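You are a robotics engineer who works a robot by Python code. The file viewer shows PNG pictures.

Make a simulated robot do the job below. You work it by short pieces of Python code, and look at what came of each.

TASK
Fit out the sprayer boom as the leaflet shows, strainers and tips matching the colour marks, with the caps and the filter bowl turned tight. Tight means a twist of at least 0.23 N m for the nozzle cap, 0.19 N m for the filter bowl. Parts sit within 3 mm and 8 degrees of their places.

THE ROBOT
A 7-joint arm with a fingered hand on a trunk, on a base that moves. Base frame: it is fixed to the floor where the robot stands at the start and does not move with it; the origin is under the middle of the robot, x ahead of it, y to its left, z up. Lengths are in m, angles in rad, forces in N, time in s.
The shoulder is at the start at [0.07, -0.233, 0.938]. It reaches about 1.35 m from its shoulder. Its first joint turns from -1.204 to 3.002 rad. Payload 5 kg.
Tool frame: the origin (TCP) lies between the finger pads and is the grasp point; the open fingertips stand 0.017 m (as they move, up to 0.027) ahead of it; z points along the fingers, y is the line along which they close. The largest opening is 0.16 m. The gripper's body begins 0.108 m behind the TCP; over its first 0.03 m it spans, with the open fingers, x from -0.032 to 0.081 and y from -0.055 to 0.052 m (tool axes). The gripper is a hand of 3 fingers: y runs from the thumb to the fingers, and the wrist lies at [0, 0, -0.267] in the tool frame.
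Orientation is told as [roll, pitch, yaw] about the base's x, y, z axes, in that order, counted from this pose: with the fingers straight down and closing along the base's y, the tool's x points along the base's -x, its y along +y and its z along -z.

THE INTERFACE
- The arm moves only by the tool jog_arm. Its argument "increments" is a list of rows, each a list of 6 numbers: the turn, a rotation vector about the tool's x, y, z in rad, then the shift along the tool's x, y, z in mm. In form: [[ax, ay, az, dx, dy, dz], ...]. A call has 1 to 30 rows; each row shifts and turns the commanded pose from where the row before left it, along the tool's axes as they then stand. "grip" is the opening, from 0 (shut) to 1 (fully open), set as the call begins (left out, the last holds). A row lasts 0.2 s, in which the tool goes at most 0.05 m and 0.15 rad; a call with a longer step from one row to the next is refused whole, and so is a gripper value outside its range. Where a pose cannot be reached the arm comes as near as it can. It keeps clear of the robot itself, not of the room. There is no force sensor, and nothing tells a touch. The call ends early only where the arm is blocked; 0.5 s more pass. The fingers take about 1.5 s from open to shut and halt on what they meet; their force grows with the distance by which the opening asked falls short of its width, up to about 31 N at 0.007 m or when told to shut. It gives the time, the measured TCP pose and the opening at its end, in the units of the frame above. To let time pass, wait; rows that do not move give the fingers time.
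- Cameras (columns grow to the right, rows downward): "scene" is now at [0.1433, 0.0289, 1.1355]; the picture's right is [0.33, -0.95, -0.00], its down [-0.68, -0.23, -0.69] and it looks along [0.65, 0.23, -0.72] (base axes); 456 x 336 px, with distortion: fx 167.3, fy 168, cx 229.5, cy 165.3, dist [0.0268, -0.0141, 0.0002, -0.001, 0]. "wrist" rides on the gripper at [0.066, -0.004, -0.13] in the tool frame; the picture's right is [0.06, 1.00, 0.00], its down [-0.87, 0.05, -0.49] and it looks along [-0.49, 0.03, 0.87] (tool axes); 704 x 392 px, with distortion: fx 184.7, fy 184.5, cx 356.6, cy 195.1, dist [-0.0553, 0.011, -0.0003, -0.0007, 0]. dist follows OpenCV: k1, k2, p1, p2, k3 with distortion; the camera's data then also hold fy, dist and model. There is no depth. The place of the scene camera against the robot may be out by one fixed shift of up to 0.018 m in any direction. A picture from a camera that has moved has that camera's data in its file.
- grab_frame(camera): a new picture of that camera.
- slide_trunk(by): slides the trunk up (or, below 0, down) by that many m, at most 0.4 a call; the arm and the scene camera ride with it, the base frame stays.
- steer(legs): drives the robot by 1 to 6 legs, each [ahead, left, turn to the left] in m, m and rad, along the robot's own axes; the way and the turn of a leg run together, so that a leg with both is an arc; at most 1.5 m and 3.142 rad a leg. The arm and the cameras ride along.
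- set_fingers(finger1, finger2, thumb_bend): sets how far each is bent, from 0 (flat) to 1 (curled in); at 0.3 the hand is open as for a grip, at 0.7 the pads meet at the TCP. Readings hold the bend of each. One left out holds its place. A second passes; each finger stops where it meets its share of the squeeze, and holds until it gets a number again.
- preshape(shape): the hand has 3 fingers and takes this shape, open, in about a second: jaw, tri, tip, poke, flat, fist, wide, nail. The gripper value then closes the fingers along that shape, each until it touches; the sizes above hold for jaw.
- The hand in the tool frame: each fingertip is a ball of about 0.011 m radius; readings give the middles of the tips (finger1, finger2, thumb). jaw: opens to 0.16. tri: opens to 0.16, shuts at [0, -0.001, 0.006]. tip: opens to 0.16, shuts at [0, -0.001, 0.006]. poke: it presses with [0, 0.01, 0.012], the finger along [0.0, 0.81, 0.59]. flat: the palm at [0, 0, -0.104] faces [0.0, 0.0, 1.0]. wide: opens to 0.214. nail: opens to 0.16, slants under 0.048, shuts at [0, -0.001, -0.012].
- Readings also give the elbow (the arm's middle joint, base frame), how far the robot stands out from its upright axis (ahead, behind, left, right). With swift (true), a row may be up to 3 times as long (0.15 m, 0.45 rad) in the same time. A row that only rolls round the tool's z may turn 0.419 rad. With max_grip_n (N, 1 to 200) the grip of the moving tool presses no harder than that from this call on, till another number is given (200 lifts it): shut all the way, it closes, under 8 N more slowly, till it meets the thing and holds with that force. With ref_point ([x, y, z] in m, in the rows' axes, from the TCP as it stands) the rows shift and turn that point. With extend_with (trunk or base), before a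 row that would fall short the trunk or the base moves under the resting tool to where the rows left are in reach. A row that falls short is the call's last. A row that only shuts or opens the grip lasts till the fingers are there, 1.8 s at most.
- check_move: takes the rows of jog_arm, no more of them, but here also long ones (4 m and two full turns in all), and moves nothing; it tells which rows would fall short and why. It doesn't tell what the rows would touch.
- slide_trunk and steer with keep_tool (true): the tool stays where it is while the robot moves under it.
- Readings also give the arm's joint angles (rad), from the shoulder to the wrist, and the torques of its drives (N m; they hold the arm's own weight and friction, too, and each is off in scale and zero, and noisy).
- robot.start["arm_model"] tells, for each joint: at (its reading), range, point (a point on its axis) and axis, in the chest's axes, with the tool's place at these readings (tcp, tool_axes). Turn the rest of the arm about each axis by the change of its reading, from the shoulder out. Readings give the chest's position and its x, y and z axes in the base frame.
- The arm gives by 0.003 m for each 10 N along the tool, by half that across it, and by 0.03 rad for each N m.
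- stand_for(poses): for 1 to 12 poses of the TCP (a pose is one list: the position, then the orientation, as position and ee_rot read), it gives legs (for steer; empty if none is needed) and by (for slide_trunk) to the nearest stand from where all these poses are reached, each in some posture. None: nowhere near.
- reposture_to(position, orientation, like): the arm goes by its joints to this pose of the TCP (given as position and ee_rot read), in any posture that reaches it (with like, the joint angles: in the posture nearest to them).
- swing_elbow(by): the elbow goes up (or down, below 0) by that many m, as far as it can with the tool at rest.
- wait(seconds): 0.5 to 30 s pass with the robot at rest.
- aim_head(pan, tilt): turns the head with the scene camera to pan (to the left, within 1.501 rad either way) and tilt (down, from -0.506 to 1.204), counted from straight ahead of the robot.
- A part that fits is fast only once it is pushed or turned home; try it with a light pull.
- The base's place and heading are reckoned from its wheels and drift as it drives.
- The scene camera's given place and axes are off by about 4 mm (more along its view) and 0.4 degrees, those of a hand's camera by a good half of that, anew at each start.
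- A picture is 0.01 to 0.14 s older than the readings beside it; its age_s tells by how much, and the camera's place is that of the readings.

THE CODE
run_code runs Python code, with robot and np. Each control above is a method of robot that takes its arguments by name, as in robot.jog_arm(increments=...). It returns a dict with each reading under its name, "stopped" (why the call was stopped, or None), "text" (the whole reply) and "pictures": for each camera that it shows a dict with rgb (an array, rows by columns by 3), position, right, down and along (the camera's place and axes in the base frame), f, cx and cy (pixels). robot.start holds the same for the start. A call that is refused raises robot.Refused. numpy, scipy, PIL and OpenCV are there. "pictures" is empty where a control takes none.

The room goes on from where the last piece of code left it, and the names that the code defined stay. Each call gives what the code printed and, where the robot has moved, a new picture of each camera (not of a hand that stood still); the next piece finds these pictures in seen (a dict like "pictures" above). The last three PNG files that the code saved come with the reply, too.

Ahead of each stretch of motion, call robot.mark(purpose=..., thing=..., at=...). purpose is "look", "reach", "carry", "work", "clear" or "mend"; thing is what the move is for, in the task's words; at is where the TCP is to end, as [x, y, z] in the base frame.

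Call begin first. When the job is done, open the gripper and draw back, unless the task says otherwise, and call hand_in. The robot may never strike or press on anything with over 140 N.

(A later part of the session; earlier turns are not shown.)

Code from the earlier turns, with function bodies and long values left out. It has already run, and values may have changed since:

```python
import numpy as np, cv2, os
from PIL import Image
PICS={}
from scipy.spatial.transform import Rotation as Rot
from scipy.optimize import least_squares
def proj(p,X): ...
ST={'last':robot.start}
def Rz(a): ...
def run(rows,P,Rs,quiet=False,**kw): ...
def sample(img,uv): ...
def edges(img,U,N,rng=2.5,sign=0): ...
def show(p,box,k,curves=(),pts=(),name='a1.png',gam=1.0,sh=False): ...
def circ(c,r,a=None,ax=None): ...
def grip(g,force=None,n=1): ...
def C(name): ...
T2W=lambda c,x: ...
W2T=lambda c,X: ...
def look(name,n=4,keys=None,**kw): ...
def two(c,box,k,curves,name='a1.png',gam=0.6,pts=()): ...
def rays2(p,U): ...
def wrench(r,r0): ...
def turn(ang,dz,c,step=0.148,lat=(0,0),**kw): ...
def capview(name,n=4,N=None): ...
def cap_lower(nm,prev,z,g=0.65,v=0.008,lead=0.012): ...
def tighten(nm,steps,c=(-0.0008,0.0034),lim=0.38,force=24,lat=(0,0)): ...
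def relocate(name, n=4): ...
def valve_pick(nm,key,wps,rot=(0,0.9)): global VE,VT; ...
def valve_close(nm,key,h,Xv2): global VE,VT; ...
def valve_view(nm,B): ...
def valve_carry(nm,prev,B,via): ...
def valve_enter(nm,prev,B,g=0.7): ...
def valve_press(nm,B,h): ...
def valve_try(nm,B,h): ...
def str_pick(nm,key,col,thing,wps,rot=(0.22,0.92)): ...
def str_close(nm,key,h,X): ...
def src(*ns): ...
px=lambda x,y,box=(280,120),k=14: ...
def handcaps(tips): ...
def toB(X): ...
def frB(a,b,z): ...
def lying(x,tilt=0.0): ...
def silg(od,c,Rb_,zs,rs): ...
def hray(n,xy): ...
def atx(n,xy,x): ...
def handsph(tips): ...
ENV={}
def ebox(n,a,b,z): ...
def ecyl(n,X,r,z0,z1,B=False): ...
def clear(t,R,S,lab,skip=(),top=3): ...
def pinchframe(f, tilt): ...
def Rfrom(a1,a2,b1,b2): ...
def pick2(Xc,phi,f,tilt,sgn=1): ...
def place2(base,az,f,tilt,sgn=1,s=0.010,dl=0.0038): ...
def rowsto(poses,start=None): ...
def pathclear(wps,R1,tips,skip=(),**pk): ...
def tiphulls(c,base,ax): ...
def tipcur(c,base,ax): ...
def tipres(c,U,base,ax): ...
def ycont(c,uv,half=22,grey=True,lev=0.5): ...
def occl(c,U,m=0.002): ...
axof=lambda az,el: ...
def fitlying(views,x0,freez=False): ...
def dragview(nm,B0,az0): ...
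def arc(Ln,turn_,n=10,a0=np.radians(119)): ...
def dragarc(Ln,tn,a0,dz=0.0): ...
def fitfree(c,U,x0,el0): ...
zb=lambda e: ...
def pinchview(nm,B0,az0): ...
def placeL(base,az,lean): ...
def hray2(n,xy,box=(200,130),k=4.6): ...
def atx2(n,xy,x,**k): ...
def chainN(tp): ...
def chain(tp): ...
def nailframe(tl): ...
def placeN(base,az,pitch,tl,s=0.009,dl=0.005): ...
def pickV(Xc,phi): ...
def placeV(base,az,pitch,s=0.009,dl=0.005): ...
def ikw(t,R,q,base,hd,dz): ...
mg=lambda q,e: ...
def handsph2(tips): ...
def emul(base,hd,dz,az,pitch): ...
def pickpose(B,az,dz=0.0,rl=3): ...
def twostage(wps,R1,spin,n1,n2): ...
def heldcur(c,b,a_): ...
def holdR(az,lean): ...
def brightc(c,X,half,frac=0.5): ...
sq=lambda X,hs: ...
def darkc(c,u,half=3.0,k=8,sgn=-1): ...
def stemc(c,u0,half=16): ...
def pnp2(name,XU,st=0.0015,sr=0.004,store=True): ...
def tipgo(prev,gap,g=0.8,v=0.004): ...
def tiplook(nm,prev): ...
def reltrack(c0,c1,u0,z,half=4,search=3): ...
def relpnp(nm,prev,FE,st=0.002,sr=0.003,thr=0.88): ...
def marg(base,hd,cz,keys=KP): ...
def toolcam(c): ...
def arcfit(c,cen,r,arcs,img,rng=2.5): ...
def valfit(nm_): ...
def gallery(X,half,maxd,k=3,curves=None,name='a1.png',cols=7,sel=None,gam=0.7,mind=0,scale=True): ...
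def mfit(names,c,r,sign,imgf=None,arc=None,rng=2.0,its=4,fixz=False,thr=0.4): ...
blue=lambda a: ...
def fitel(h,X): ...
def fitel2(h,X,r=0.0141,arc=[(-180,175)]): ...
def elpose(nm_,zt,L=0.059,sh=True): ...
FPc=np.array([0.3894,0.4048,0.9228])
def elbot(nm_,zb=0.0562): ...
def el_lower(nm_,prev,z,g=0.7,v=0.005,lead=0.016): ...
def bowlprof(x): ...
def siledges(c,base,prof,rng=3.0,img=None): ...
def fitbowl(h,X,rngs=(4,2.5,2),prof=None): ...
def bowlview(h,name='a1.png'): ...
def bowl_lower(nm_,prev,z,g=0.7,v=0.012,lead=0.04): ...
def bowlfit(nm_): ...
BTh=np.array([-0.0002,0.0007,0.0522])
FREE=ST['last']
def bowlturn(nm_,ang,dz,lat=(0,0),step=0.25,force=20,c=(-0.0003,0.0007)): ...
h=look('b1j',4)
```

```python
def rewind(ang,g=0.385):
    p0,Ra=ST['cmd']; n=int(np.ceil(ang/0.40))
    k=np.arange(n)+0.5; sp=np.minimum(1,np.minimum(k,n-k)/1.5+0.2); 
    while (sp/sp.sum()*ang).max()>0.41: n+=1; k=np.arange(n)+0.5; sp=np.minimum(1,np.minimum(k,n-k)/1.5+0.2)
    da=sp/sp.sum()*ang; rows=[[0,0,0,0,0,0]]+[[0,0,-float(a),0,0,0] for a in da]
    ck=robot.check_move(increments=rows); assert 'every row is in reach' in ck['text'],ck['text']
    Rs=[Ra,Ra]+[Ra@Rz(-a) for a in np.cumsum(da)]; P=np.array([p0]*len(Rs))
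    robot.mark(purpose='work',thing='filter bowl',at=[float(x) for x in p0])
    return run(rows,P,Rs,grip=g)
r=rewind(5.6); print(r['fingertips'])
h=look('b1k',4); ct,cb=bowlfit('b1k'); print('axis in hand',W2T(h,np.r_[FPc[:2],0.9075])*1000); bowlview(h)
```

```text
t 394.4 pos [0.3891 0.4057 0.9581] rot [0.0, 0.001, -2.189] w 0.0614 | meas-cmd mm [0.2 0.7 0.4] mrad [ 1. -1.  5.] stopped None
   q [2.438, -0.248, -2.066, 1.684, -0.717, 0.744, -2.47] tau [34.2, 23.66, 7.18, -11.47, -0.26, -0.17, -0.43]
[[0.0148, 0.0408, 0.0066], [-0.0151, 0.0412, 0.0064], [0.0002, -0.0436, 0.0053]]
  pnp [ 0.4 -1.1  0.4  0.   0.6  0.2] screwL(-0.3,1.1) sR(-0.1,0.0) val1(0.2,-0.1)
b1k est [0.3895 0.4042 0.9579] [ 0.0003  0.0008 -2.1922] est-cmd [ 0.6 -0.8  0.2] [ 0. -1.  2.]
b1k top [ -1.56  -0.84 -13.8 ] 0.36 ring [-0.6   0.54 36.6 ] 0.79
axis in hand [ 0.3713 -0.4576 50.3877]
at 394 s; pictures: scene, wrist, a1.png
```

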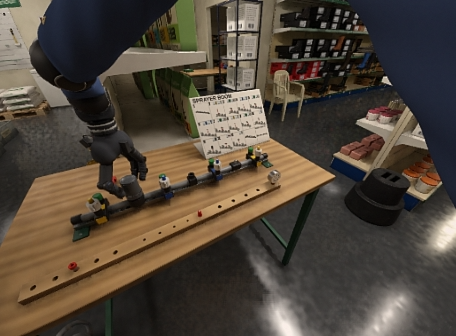

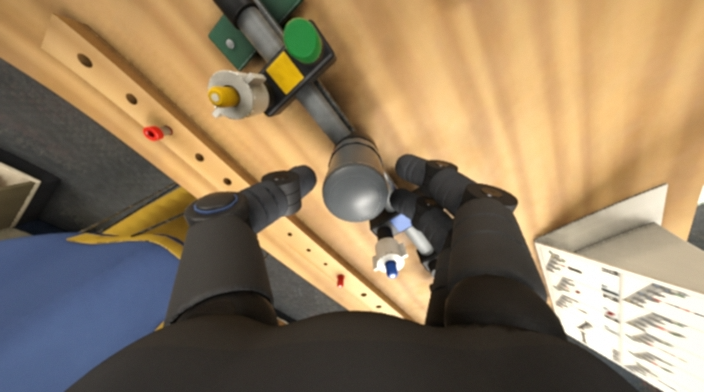

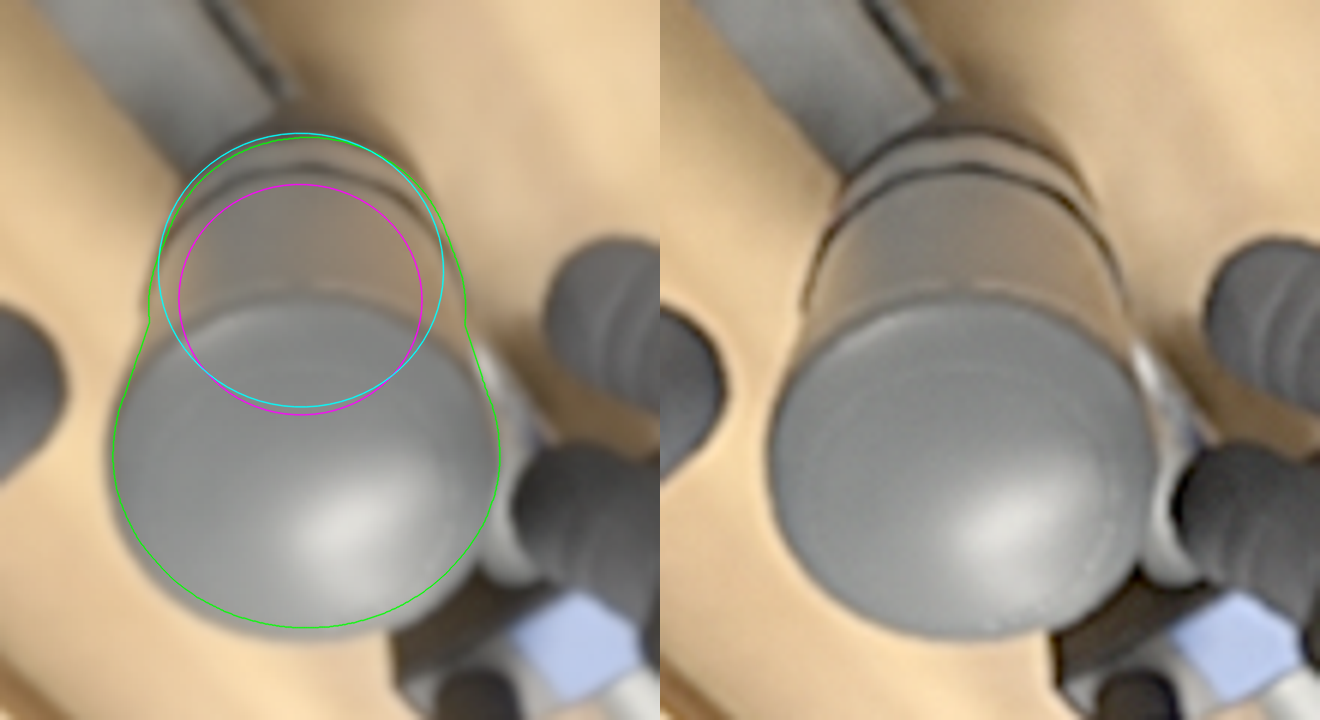

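```python
robot.mark(purpose='work',thing='filter bowl',at=[float(x) for x in ST['cmd'][0]])
r=grip(0,12); FREE2=r; tot=0
for i,a in enumerate([1.0,1.0,1.0,1.0,0.7,0.6]):
    r=turn(a,a*0.0006+(0.0005 if i==0 else 0),(0,0.0002),step=0.17,thing='filter bowl',lat=(0,0.0005) if i==0 else (0,0)); tot+=a; tw=r['joint torques'][6]+0.44; wrench(r,FREE); print('== %.1f twist %.2f'%(tot,tw),r['fingertips'])
    if tw>0.14: break
BTh=np.array([-0.0002,0.0005,0.0503])
h=look('b1l',4); print('bottom - axis',np.round((T2W(h,BTh)-np.r_[FPc[:2],0])*1000,1)); bowlview(h); bowlfit('b1l')
```

```text
t 395.7 pos [0.3892 0.4056 0.9581] rot [-0.002, 0.0, -2.192] w 0.0386 | meas-cmd mm [0.3 0.6 0.4] mrad [1. 2. 2.] stopped None
   q [2.438, -0.248, -2.065, 1.684, -0.717, 0.744, -2.466] tau [34.72, 24.3, 7.53, -11.19, -0.18, 0.26, -0.43]
   tips [[0.0144, 0.0302, 0.007], [-0.0148, 0.0288, 0.0073], [0.0002, -0.033, 0.0051]] [0.6, 0.61, 0.59]
t 397.4 pos [0.3881 0.4049 0.9571] rot [-0.003, -0.004, 3.085] w 0.039 | meas-cmd mm [-1.  -0.7  0.5] mrad [ 3.  4. -4.] stopped None
   q [2.311, -0.202, -1.927, 1.66, -0.967, 0.67, -1.574] tau [36.17, 18.59, 10.82, -8.41, -0.41, 0.88, -0.4]
   push N [-3.7 -1.5 -0.4] twist(cw) 0.02
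== 1.0 twist 0.04 [[0.0154, 0.0287, 0.0057], [-0.0151, 0.0293, 0.0061], [0.0006, -0.0322, 0.0054]]
t 398.9 pos [0.3886 0.4049 0.9567] rot [-0.006, 0.001, 2.084] w 0.0389 | meas-cmd mm [-0.7 -0.6  0.7] mrad [ 2. -6. -5.] stopped None
   q [2.192, -0.176, -1.798, 1.635, -1.176, 0.578, -0.654] tau [38.5, 15.92, 13.29, -7.42, -0.03, 0.78, -0.56]
   push N [-6.9 -0.2  1.4] twist(cw) -0.14
== 2.0 twist -0.12 [[0.0154, 0.0287, 0.0057], [-0.0146, 0.0276, 0.0061], [0.0007, -0.0326, 0.005]]
t 400.4 pos [0.3889 0.407  0.9551] rot [-0.003, -0.005, 1.087] w 0.0389 | meas-cmd mm [-0.4  1.7 -0.3] mrad [ 3. -5. -2.] stopped None
   q [2.175, -0.175, -1.784, 1.632, -1.199, 0.565, 0.335] tau [37.84, 14.49, 12.39, -6.06, -0.2, 0.85, -0.5]
   push N [-8.  -0.6 -1.2] twist(cw) -0.08
== 3.0 twist -0.06 [[0.0148, 0.0277, 0.0055], [-0.0146, 0.0276, 0.0061], [0.0007, -0.0326, 0.005]]
t 401.9 pos [0.3889 0.4066 0.9548] rot [-0.004, -0.005, 0.084] w 0.0391 | meas-cmd mm [-0.2  1.4  0. ] mrad [-4. -5. -5.] stopped None
   q [2.157, -0.176, -1.763, 1.625, -1.236, 0.55, 1.326] tau [38.34, 14.65, 13.86, -6.06, 0.03, 1.23, -0.63]
   push N [-9.4 -0.5  1.2] twist(cw) -0.21
== 4.0 twist -0.19 [[0.0148, 0.0294, 0.0059], [-0.0146, 0.0276, 0.0061], [0.0007, -0.0326, 0.005]]
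t 403.2 pos [0.3892 0.4069 0.9549] rot [-0.001, -0.004, -0.616] w 0.039 | meas-cmd mm [0.2 1.7 0.6] mrad [-3. -3. -5.] stopped None
   q [2.171, -0.178, -1.778, 1.625, -1.216, 0.564, 2.032] tau [37.19, 14.95, 13.54, -7.0, 0.62, 0.29, -0.52]
   push N [-7.   2.1 -1.2] twist(cw) -0.10
== 4.7 twist -0.08 [[0.0148, 0.0294, 0.0059], [-0.0146, 0.0276, 0.0061], [0.0007, -0.0326, 0.005]]
t 404.3 pos [0.3884 0.4058 0.9533] rot [0.0, -0.004, -1.209] w 0.039 | meas-cmd mm [-0.5  0.5 -0.7] mrad [-4. -1.  2.] stopped None
   q [2.154, -0.176, -1.763, 1.623, -1.239, 0.55, 2.62] tau [37.24, 14.87, 13.52, -7.49, 0.76, 0.17, -0.5]
   push N [-6.4  2.8 -1. ] twist(cw) -0.08
== 5.3 twist -0.06 [[0.0148, 0.0294, 0.0059], [-0.0154, 0.0289, 0.0055], [-0.0003, -0.0314, 0.0049]]
  pnp [ 0.7 -0.4  0.3 -0.1 -0.1 -0.2] gp(-0.0,0.0) val1(0.0,0.0)
b1l est [0.3894 0.4047 0.9539] [ 0.0008 -0.005  -1.2133] est-cmd [ 0.5 -0.6 -0.1] [-4. -2. -2.]
bottom - axis [  0.7  -0.3 903.6]
code210:9: RuntimeWarning: invalid value encountered in divide
  off=(d*s).sum(1)/d.sum(1); E=U+N*off[:,None]
Traceback (most recent call last):
  File "code239", line 7, in <module>
    h=look('b1l',4); print('bottom - axis',np.round((T2W(h,BTh)-np.r_[FPc[:2],0])*1000,1)); bowlview(h); bowlfit('b1l')
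                                                                                                         ~~~~~~~^^^^^^^
  File "code232", line 8, in bowlfit
    ct,E1,e1=arcfit(c,BTh-[0,0,0.066],0.0235,[(160,250),(-50,50)],blue(a),rng=2.0)
             ~~~~~~^^^^^^^^^^^^^^^^^^^^^^^^^^^^^^^^^^^^^^^^^^^^^^^^^^^^^^^^^^^^^^^
  File "code210", line 11, in arcfit
    so=least_squares(lambda x:(np.linalg.norm(X-x,axis=1)-r)*1000,cen[:2],x_scale=0.001,loss='soft_l1',f_scale=0.2); cen[:2]=so.x
ValueError: Residuals are not finite in the initial point.
at 404 s; pictures: scene, wrist, a1.png
```

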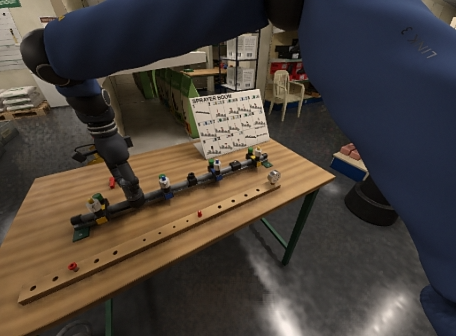

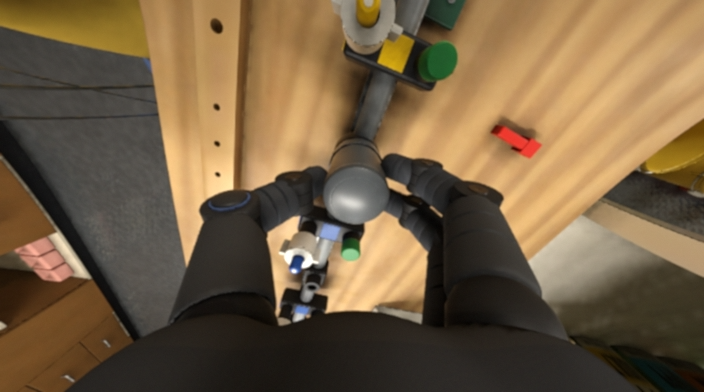

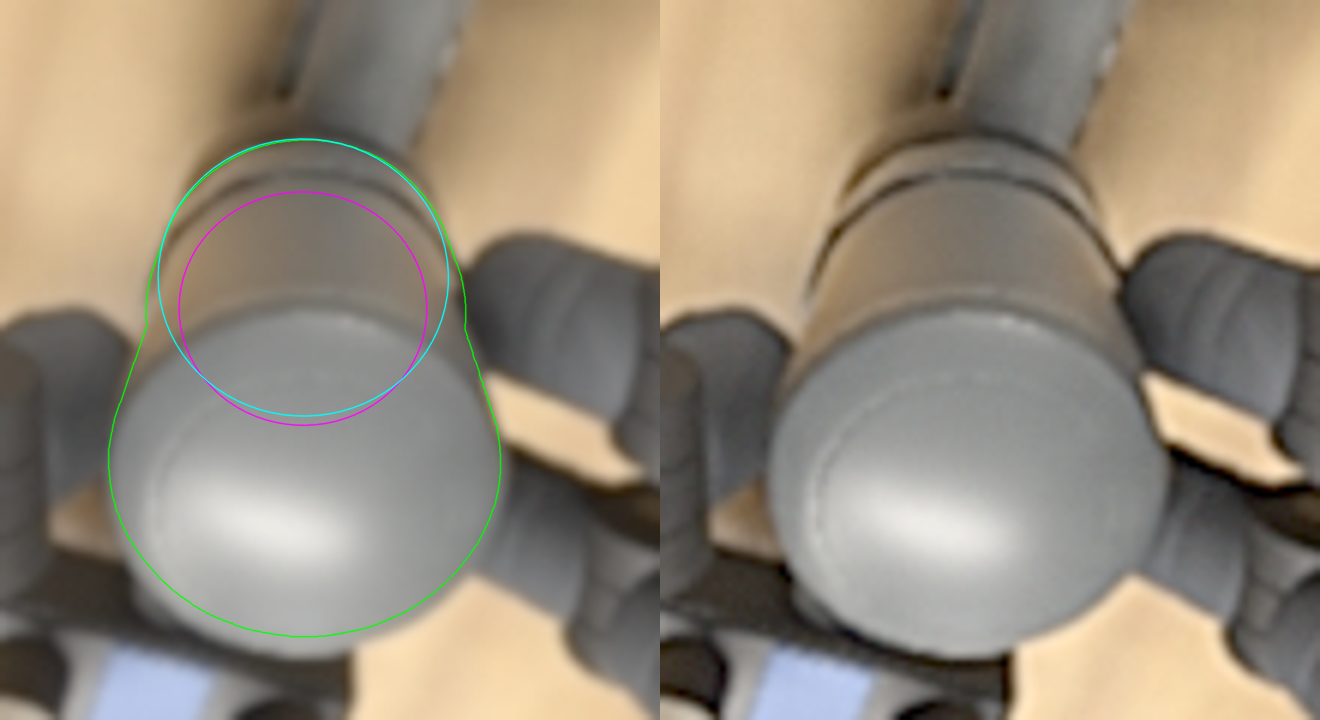

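```python
for i,a in enumerate([0.07,0.05,0.05]):
    r=turn(a,0.0,(0,0.0004),step=0.018,thing='filter bowl',grip=0,max_grip_n=24,lat=(0.0004,-0.0003) if i==0 else (0,0)); tw=r['joint torques'][6]+0.44; wrench(r,FREE); print('== twist %.2f'%tw,r['fingertips'])
    if tw>0.36: break
h=look('b1m',4); bowlview(h)
```

```text
t 405.4 pos [0.3882 0.4057 0.9531] rot [0.001, -0.002, -1.279] w 0.0388 | meas-cmd mm [-1.1  0.7 -0.9] mrad [-2. -2.  2.] stopped None
   q [2.143, -0.171, -1.751, 1.627, -1.25, 0.539, 2.686] tau [39.39, 16.5, 13.24, -7.64, -0.36, -0.05, -0.42]
   push N [-5.9 -0.2  1.8] twist(cw) 0.00
== twist 0.02 [[0.0148, 0.0294, 0.0059], [-0.015, 0.028, 0.0064], [0.0, -0.0315, 0.0038]]
t 406.2 pos [0.3883 0.4058 0.953 ] rot [0.007, 0.001, -1.325] w 0.0386 | meas-cmd mm [-1.   0.8 -1. ] mrad [ 3. -7.  6.] stopped None
   q [2.136, -0.169, -1.744, 1.627, -1.257, 0.531, 2.73] tau [38.4, 15.38, 12.96, -8.12, 0.45, -0.59, -0.47]
   push N [-4.6  2.6 -0.7] twist(cw) -0.05
== twist -0.03 [[0.0148, 0.0294, 0.0059], [-0.015, 0.028, 0.0064], [0.0, -0.0315, 0.0038]]
t 406.9 pos [0.3882 0.4058 0.953 ] rot [0.004, -0.001, -1.37] w 0.0386 | meas-cmd mm [-1.1  0.8 -1. ] mrad [-0. -4. 11.] stopped None
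   q [2.131, -0.168, -1.738, 1.625, -1.265, 0.527, 2.773] tau [39.29, 15.99, 13.28, -8.4, 0.19, -0.32, -0.58]
   push N [-4.7  1.6  1.4] twist(cw) -0.16
== twist -0.14 [[0.0148, 0.0294, 0.0059], [-0.015, 0.028, 0.0064], [0.0, -0.0315, 0.0038]]
  pnp [ 0.5 -1.2  0.4 -0.6 -0.1  1. ] gp(0.2,0.2) val1(-0.1,0.0)
b1m est [0.3891 0.4047 0.9535] [ 0.0054 -0.0003 -1.3722] est-cmd [-0.2 -0.3 -0.5] [ 1. -5.  9.]
at 407 s; pictures: scene, wrist, a1.png
```

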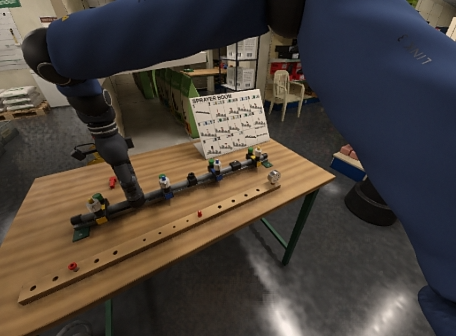

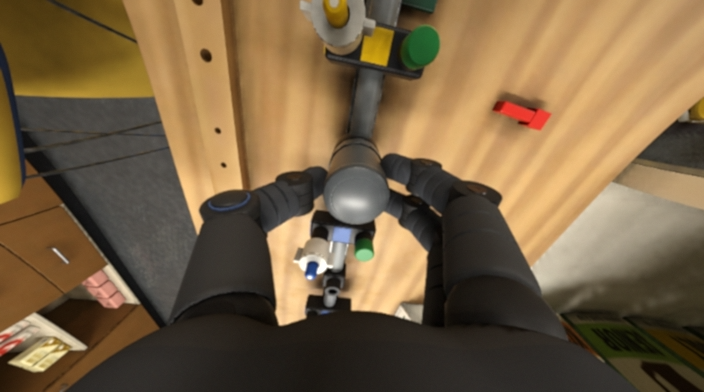

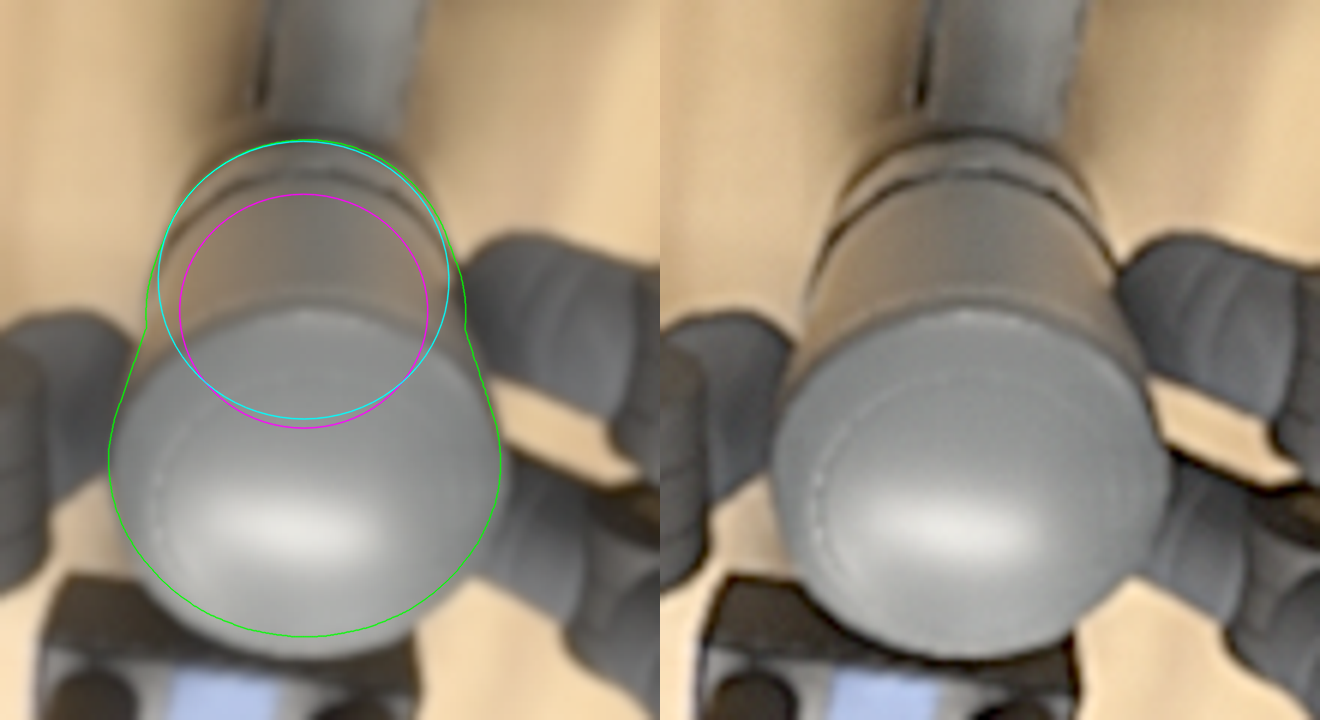

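```python
def topfit(nm_,z0=-0.0138,c0=(-0.0006,0.0006),sh=True):
    c=C(nm_); a=c['rgb'].astype(float); tc=toolcam(c); cen=np.array([c0[0],c0[1],z0]); r=0.0235
    ang=np.radians(np.arange(0,360,4.))
    for it in range(5):
        U=proj(tc,circ(cen,r,ang)); N=U-proj(tc,cen); N/=np.linalg.norm(N,axis=1)[:,None]
        E,w=edges(a,U,N,3.0 if it<2 else 1.5,0); ok=(w>8)&((ang>np.radians(75))&(ang<np.radians(285)))
        # near side: dark line at the shoulder
        s=np.arange(-3,3.01,0.1); pr=np.array([sample(blue(a),U+N*x) for x in s]).T; g=-np.gradient(pr,axis=1); near=(ang<np.radians(45))|(ang>np.radians(315))
        E[near]=(U+N*s[g.argmax(1)][:,None])[near]; ok|=near
        o,D=rays2(tc,E[ok])
        so=least_squares(lambda x:(np.linalg.norm(o[:2]+D[:,:2]*((x[2]-o[2])/D[:,2])[:,None]-x[:2],axis=1)-r)*1000,cen,x_scale=0.001,loss='soft_l1',f_scale=0.15); cen=so.x
    print(nm_,'top in hand',np.round(cen*1000,2),'rms %.2f'%np.std(so.fun),'world',np.round((T2W(c,cen)-np.r_[FPc[:2],0])*1000,1))
    return show(c,(318,150,398,230),3.4,[proj(tc,circ(cen,r))],[E[ok]],name=None,gam=0.6)
ims=[topfit(n,c0=(-0.0006,0.0006) if n<'b1k' else (-0.002,0)) for n in ['b1b','b1c','b1e','b1f','b1g','b1h','b1i','b1j','b1k','b1l','b1m']]
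ims.append(ims[0]*0); Image.fromarray(np.vstack([np.hstack(ims[i:i+4]) for i in (0,4,8)])).save('a1.png')
```

```text
b1b top in hand [ -0.37   0.47 -14.19] rms 0.27 world [ -42.5 -649.   916.4]
b1c top in hand [ -0.47   0.83 -14.02] rms 0.25 world [ -42.5 -649.1  917.2]
b1e top in hand [ -0.62   1.25 -14.13] rms 0.41 world [  0.5   0.1 987.5]
b1f top in hand [ -0.01   1.15 -14.68] rms 0.38 world [  0.7  -0.  979. ]
b1g top in hand [  0.07   1.05 -15.72] rms 0.39 world [  0.7  -0.2 979.2]
b1h top in hand [  0.43   0.57 -15.91] rms 0.32 world [  1.   -0.2 978.3]
b1i top in hand [  0.08   0.77 -15.64] rms 0.41 world [  0.2  -0.4 977.1]
b1j top in hand [  0.09   0.68 -16.71] rms 0.42 world [  0.4   0.4 976.8]
b1k top in hand [  0.78   0.5  -19.15] rms 0.40 world [  1.   -0.3 977. ]
b1l top in hand [  0.15   0.4  -19.95] rms 0.52 world [  0.3   0.3 973.9]
b1m top in hand [  0.64   0.47 -21.18] rms 0.46 world [ -0.1   0.6 974.7]
at 407 s; pictures: a1.png
```

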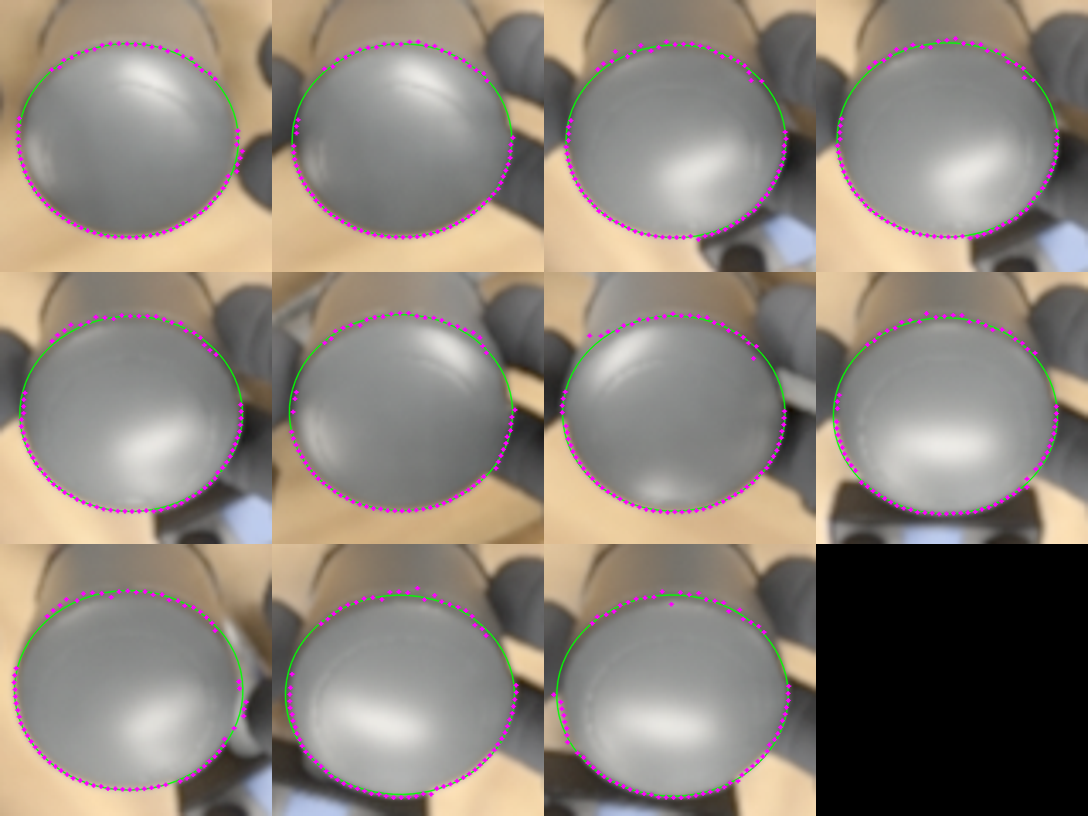

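```python
def turn2(ang,dz,c=(0,0.0003),vmax=0.2,lat=(0,0),**kw):
    p0,Ra=ST['cmd']; c=np.array([c[0],c[1],0.]); piv=p0+Ra@c
    tail=[0.1,0.045,0.015]; n=max(1,int(np.ceil((ang-sum(tail))/vmax))); da=np.r_[[(ang-sum(tail))/n]*n,tail]; A=np.r_[0,np.cumsum(da)]
    Rs=[Rz(-a)@Ra for a in A]; P=np.array([piv+np.array([lat[0],lat[1],-dz])*a/ang-R@c for a,R in zip(A,Rs)])
    rows=[list(map(float,np.r_[Rot.from_matrix(Rs[i].T@Rs[i+1]).as_rotvec(),Rs[i].T@(P[i+1]-P[i])*1000])) for i in range(len(da))]
    ck=robot.check_move(increments=rows); assert 'every row is in reach' in ck['text'],ck['text']
    robot.mark(purpose='work',thing='filter bowl',at=[float(x) for x in P[-1]])
    return run(rows,P,Rs,**kw)
r=rewind(5.5); h=look('b1n',4); print('axis in hand',W2T(h,np.r_[FPc[:2],0.908])*1000); Image.fromarray(topfit('b1n',z0=-0.021)).save('a1.png')
```

```text
t 411.8 pos [0.3882 0.4076 0.9536] rot [0.0, 0.002, -2.163] w 0.0614 | meas-cmd mm [-1.1  2.6 -0.4] mrad [ 2. -1.  1.] stopped None
   q [2.436, -0.251, -2.072, 1.688, -0.707, 0.74, -2.489] tau [34.49, 23.49, 7.43, -12.16, -0.23, -0.11, -0.45]
  drop screwL [-0.3  1.2]
  pnp [ 0.1 -2.1  0.  -0.1  0.1  0.3] sR(-0.0,0.1) val1(0.1,-0.0)
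b1n est [0.3888 0.4053 0.9538] [-0.0004  0.002  -2.1651] est-cmd [-0.5  0.3 -0.2] [ 2. -1. -1.]
axis in hand [-0.1818  0.8028 45.8122]
b1n top in hand [  0.32   1.61 -20.61] rms 0.44 world [  0.9  -0.2 974.4]
at 412 s; pictures: scene, wrist, a1.png
```

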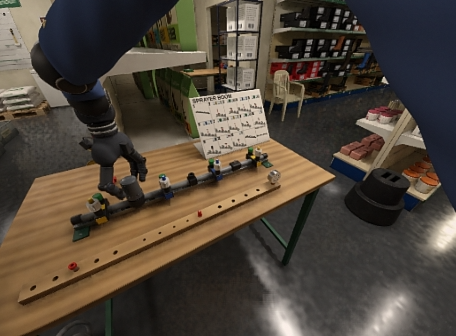

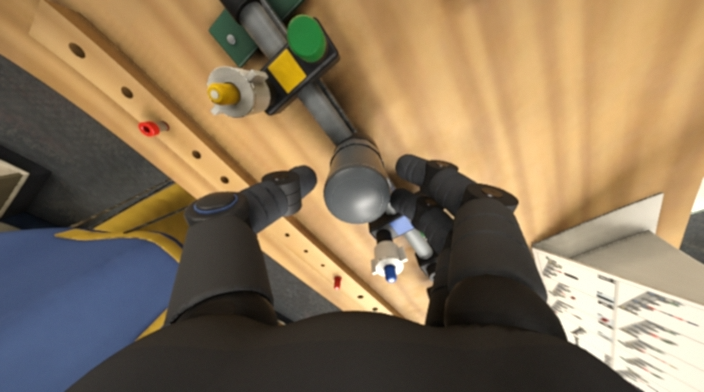

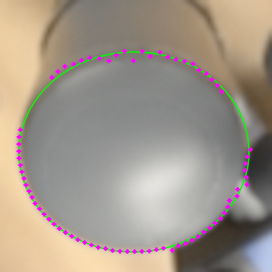

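```python
robot.mark(purpose='work',thing='filter bowl',at=[float(x) for x in ST['cmd'][0]])
r=grip(0,14); tot=0
for i,a in enumerate([1.2,1.0,1.1,1.1,0.9]):
    r=turn2(a,a*0.00047,lat=[(0.0007,-0.0003),(0.0005,-0.0003)][i] if i<2 else (0,0)); tot+=a; tw=r['joint torques'][6]+0.44; wrench(r,FREE); print('== %.1f twist %.2f'%(tot,tw))
    if tw>0.14: break
h=look('b1o',4); Image.fromarray(topfit('b1o',z0=-0.021)).save('a1.png')
```

```text
t 413.7 pos [0.3883 0.4077 0.9533] rot [0.002, -0.001, -2.168] w 0.0404 | meas-cmd mm [-1.   2.7 -0.7] mrad [-2. -1. -4.] stopped None
   q [2.438, -0.253, -2.07, 1.688, -0.707, 0.738, -2.484] tau [34.71, 24.42, 8.92, -10.6, 0.08, 0.6, -0.4]
   tips [[0.0154, 0.0297, 0.0058], [-0.0151, 0.0294, 0.0058], [0.0004, -0.0309, 0.0039]] [0.61, 0.61, 0.6]
t 415.8 pos [0.3898 0.408  0.9534] rot [0.0, 0.006, 2.919] w 0.04 | meas-cmd mm [-0.5  3.1 -0. ] mrad [-1. -6.  0.] stopped None
   q [2.29, -0.201, -1.908, 1.658, -1.004, 0.646, -1.419] tau [37.58, 19.68, 12.54, -9.12, -0.16, 0.99, -0.45]
   push N [-4.6 -1.1  3. ] twist(cw) -0.03
== 1.2 twist -0.01
t 417.5 pos [0.3917 0.4054 0.9527] rot [-0.003, 0.002, 1.925] w 0.0398 | meas-cmd mm [ 0.7  1.  -0.2] mrad [-1. -4.  6.] stopped None
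   q [2.171, -0.178, -1.784, 1.63, -1.204, 0.562, -0.504] tau [39.13, 17.0, 14.36, -8.32, 0.15, 0.46, -0.51]
   push N [-6.4  0.7  3.5] twist(cw) -0.09
== 2.2 twist -0.07
t 419.3 pos [0.3904 0.4061 0.9522] rot [0.002, 0.004, 0.822] w 0.0397 | meas-cmd mm [-0.6  2.  -0.2] mrad [-2.  4.  3.] stopped None
   q [2.142, -0.176, -1.756, 1.618, -1.253, 0.545, 0.578] tau [39.4, 15.46, 14.65, -8.58, 0.56, -0.26, -0.48]
   push N [-5.7  2.8  2.5] twist(cw) -0.06
== 3.3 twist -0.04
t 421.1 pos [0.3896 0.406  0.9517] rot [-0.001, 0.001, -0.274] w 0.0402 | meas-cmd mm [-1.1  2.  -0.2] mrad [-1.  1.  7.] stopped None
   q [2.162, -0.175, -1.777, 1.628, -1.218, 0.559, 1.688] tau [40.21, 18.43, 13.58, -9.3, -0.15, -0.18, -0.43]
   push N [-4.2  0.5  3.9] twist(cw) -0.01
== 4.4 twist 0.01
t 422.7 pos [0.3891 0.4065 0.9513] rot [-0.002, -0.001, -1.176] w 0.0402 | meas-cmd mm [-1.4  2.3 -0.2] mrad [-2.  1.  5.] stopped None
   q [2.147, -0.175, -1.761, 1.625, -1.241, 0.546, 2.583] tau [40.79, 17.8, 14.29, -9.05, -0.18, -0.08, -0.5]
   push N [-5.   0.3  5.1] twist(cw) -0.08
== 5.3 twist -0.06
  pnp [ 0.3 -0.2  0.1 -0.5 -0.1  2.1] gp(0.3,0.2) val1(-0.1,-0.0)
b1o est [0.3893 0.4047 0.9507] [-0.002  -0.0013 -1.1761] est-cmd [-1.2  0.5 -0.8] [-2.  1.  5.]
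b1o top in hand [ -0.12   0.49 -20.01] rms 0.46 world [  0.4  -0.  970.7]
at 423 s; pictures: scene, wrist, a1.png
```

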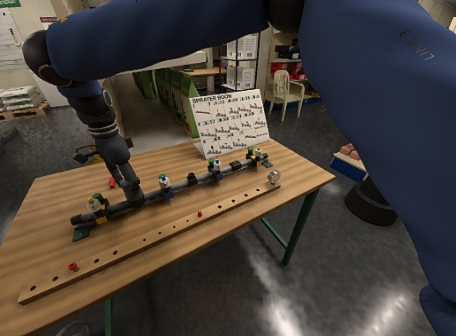

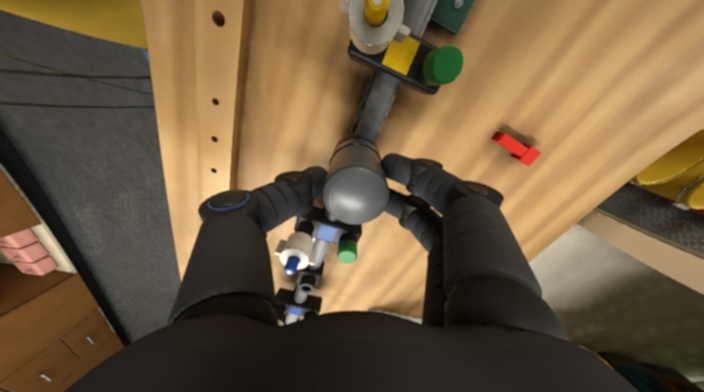

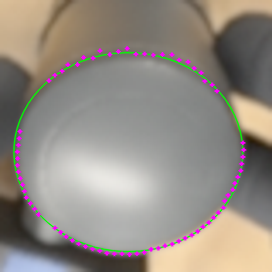

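```python
r=rewind(4.4); h=look('b1p',4); d=W2T(h,np.r_[FPc[:2],0.905]); print('axis in hand',d*1000); Image.fromarray(topfit('b1p',z0=-0.021)).save('a1.png')
assert np.abs(d[:2]).max()<0.003
robot.mark(purpose='work',thing='filter bowl',at=[float(x) for x in ST['cmd'][0]])
r=grip(0,14); tot=0
for i,a in enumerate([1.2,0.8,0.6,0.6,0.6,0.6]):
    r=turn2(a,a*0.00047+(0.0006 if i==0 else 0),lat=(0.0004,0) if i<1 else (0,0)); tot+=a; tw=r['joint torques'][6]+0.44; wrench(r,FREE); print('== %.1f twist %.2f'%(tot,tw))
    if tw>0.12: break
h=look('b1q',4); Image.fromarray(topfit('b1q',z0=-0.021)).save('a2.png')
```

```text
t 426.9 pos [0.3896 0.4063 0.9505] rot [-0.001, 0.002, -3.06] w 0.0619 | meas-cmd mm [-0.9  2.1 -1. ] mrad [ 1. -2.  4.] stopped None
   q [2.44, -0.255, -2.08, 1.689, -0.693, 0.738, -1.585] tau [34.37, 24.06, 6.77, -12.2, -0.17, -0.18, -0.36]
  pnp [ 0.3 -1.7 -0.1 -0.6  0.2  0.9] screwL(0.2,1.0) gp(-0.5,-0.2) screwL2(0.4,0.2) val1(-0.1,-0.3) lab3(0.2,-0.0) val2(0.2,0.2)
b1p est [0.3892 0.4043 0.9507] [-0.      0.0017 -3.0641] est-cmd [-1.2  0.2 -0.8] [ 0. -2.  0.]
axis in hand [ 0.124  -0.4574 45.6685]
b1p top in hand [  0.25   0.08 -19.63] rms 0.36 world [  0.1  -0.5 970.3]
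t 428.4 pos [0.3898 0.4066 0.9503] rot [0.0, 0.002, -3.065] w 0.0398 | meas-cmd mm [-0.7  2.4 -1.2] mrad [ 0. -2. -1.] stopped None
   q [2.44, -0.255, -2.08, 1.689, -0.693, 0.738, -1.581] tau [33.55, 24.22, 6.31, -11.78, -0.49, -0.18, -0.42]
   tips [[0.0148, 0.0294, 0.006], [-0.0155, 0.0297, 0.0061], [0.0001, -0.0332, 0.0046]] [0.61, 0.61, 0.59]
t 430.4 pos [0.3895 0.4055 0.9496] rot [-0.001, -0.002, 2.02] w 0.0398 | meas-cmd mm [-1.7  1.5 -0.7] mrad [ 2. -0.  1.] stopped None
   q [2.293, -0.202, -1.923, 1.66, -0.981, 0.653, -0.513] tau [37.23, 20.78, 10.59, -10.32, -0.17, -0.06, -0.62]
   push N [-0.5 -0.3  0.7] twist(cw) -0.20
== 1.2 twist -0.18
t 432.1 pos [0.3896 0.4052 0.9492] rot [-0.002, 0.001, 1.218] w 0.0398 | meas-cmd mm [-1.6  1.4 -0.7] mrad [-2. -2. -1.] stopped None
   q [2.203, -0.183, -1.826, 1.639, -1.141, 0.588, 0.223] tau [39.13, 18.01, 12.33, -9.24, -0.26, -0.25, -0.48]
   push N [-3.2  0.2  1.7] twist(cw) -0.06
== 2.0 twist -0.04
t 433.4 pos [0.3895 0.4053 0.9491] rot [0.0, -0.002, 0.635] w 0.0398 | meas-cmd mm [-1.6  1.7 -0.6] mrad [ 1. -2. 16.] stopped None
   q [2.145, -0.175, -1.759, 1.623, -1.241, 0.543, 0.771] tau [39.78, 15.9, 14.03, -9.05, 0.19, -0.29, -0.03]
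   push N [-5.3  2.5  2.5] twist(cw) 0.39
== 2.6 twist 0.41
  pnp [-0.4 -0.4  0.7  0.2  0.3 -0.5] sR(0.1,0.1) val2(-0.1,-0.1)
b1q est [0.3899 0.4046 0.9497] [ 0.0003 -0.0012  0.6314] est-cmd [-1.2  1.   0.1] [ 1. -1. 13.]
b1q top in hand [  0.38  -0.03 -20.32] rms 0.44 world [  0.2  -0.4 970.1]
at 433 s; pictures: scene, wrist, a1.png, a2.png
```

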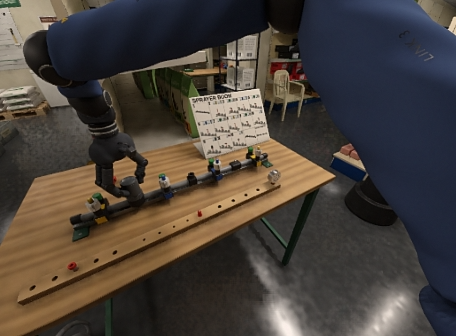

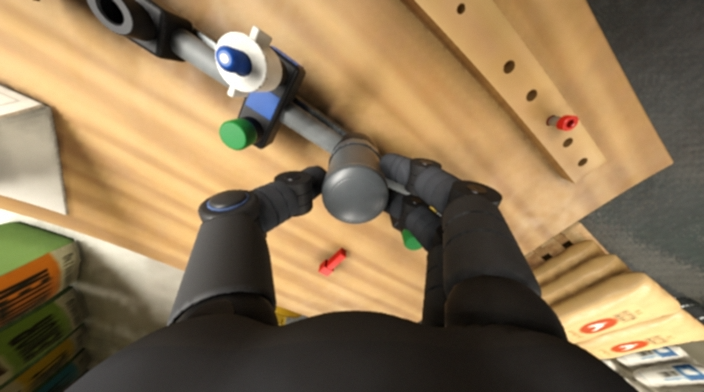

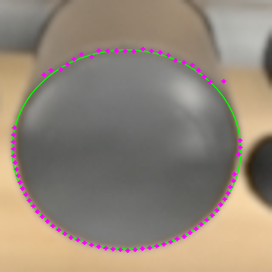

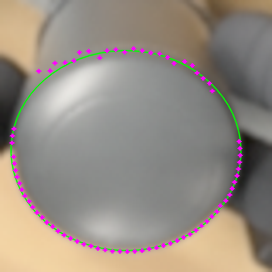

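```python
pc,Rc=ST['cmd']
robot.mark(purpose='clear',thing='filter bowl',at=[float(x) for x in pc+[0,0,0.07]])
r=grip(0.385); h=look('b1r',4); topfit('b1r',z0=-0.021)
ecyl('bowl',FPc,0.026,0.9,0.977); ENV.pop('elem')
print(gallery(np.array([0.57,0.50,0.857]),0.045,0.29,k=230,cols=6))
```

```text
t 434.6 pos [0.3896 0.4059 0.9494] rot [-0.001, -0.002, 0.622] w 0.0611 | meas-cmd mm [-1.5  2.3 -0.3] mrad [ 0. -2.  3.] stopped None
   q [2.143, -0.175, -1.758, 1.623, -1.243, 0.541, 0.784] tau [38.99, 16.99, 13.06, -8.08, -0.11, -0.1, -0.45]
   tips [[0.0146, 0.0415, 0.0067], [-0.0152, 0.0413, 0.0059], [0.0, -0.0434, 0.0053]] [0.55, 0.55, 0.54]
  pnp [ 0.1 -0.1 -0.2 -0.1 -0.1  0. ] sR(-0.0,-0.0)
b1r est [0.3902 0.4057 0.9498] [-0.0006 -0.0025  0.6202] est-cmd [-0.9  2.1  0.1] [ 1. -2.  1.]
b1r top in hand [  0.7   -0.34 -19.86] rms 0.37 world [  0.3   0.2 969.7]
['c1a', 'c1b', 'c1c', 'c2a', 'c2b', 'c2c']
at 435 s; pictures: scene, wrist, a1.png
```

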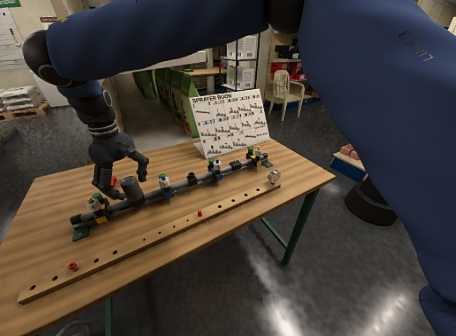

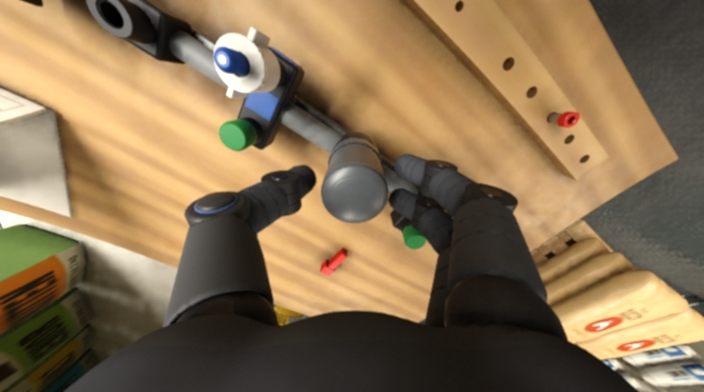

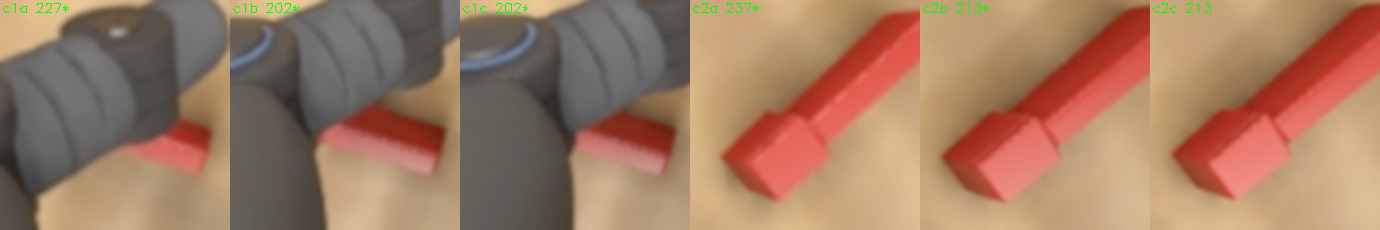

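```python
print(gallery(np.array([0.555,0.505,0.857]),0.06,0.36,k=280,cols=5,sel=['c2a','c2b','b1h','b1j','b1l','b1m','b1o','b1p','b1i','b1r','f1h','t1i','t1e','t1b','v1j','v2h','c1j','n1e','b1d','t2b','c1f'],gam=0.9))
c=C('e1'); two(c,(60,20,200,130),5,[],name='a2.png',gam=1.3)
c=C('b1b'); 
c=PICS['c4b']; a=show(c,(0,60,260,260),3,name=None,gam=1.2,sh=True); c=PICS['c4a']; b=show(c,(0,60,260,260),3,name=None,gam=1.2,sh=True); Image.fromarray(np.hstack([a,b])).save('a3.png')
```

```text
['n1e', 't1i', 'c1f', 'v1j', 'c2a', 'c2b', 'v2h', 'f1h', 'b1h', 'b1i', 'b1j', 'b1l', 'b1m', 'b1o', 'b1r']
at 435 s; pictures: a1.png, a2.png, a3.png
```

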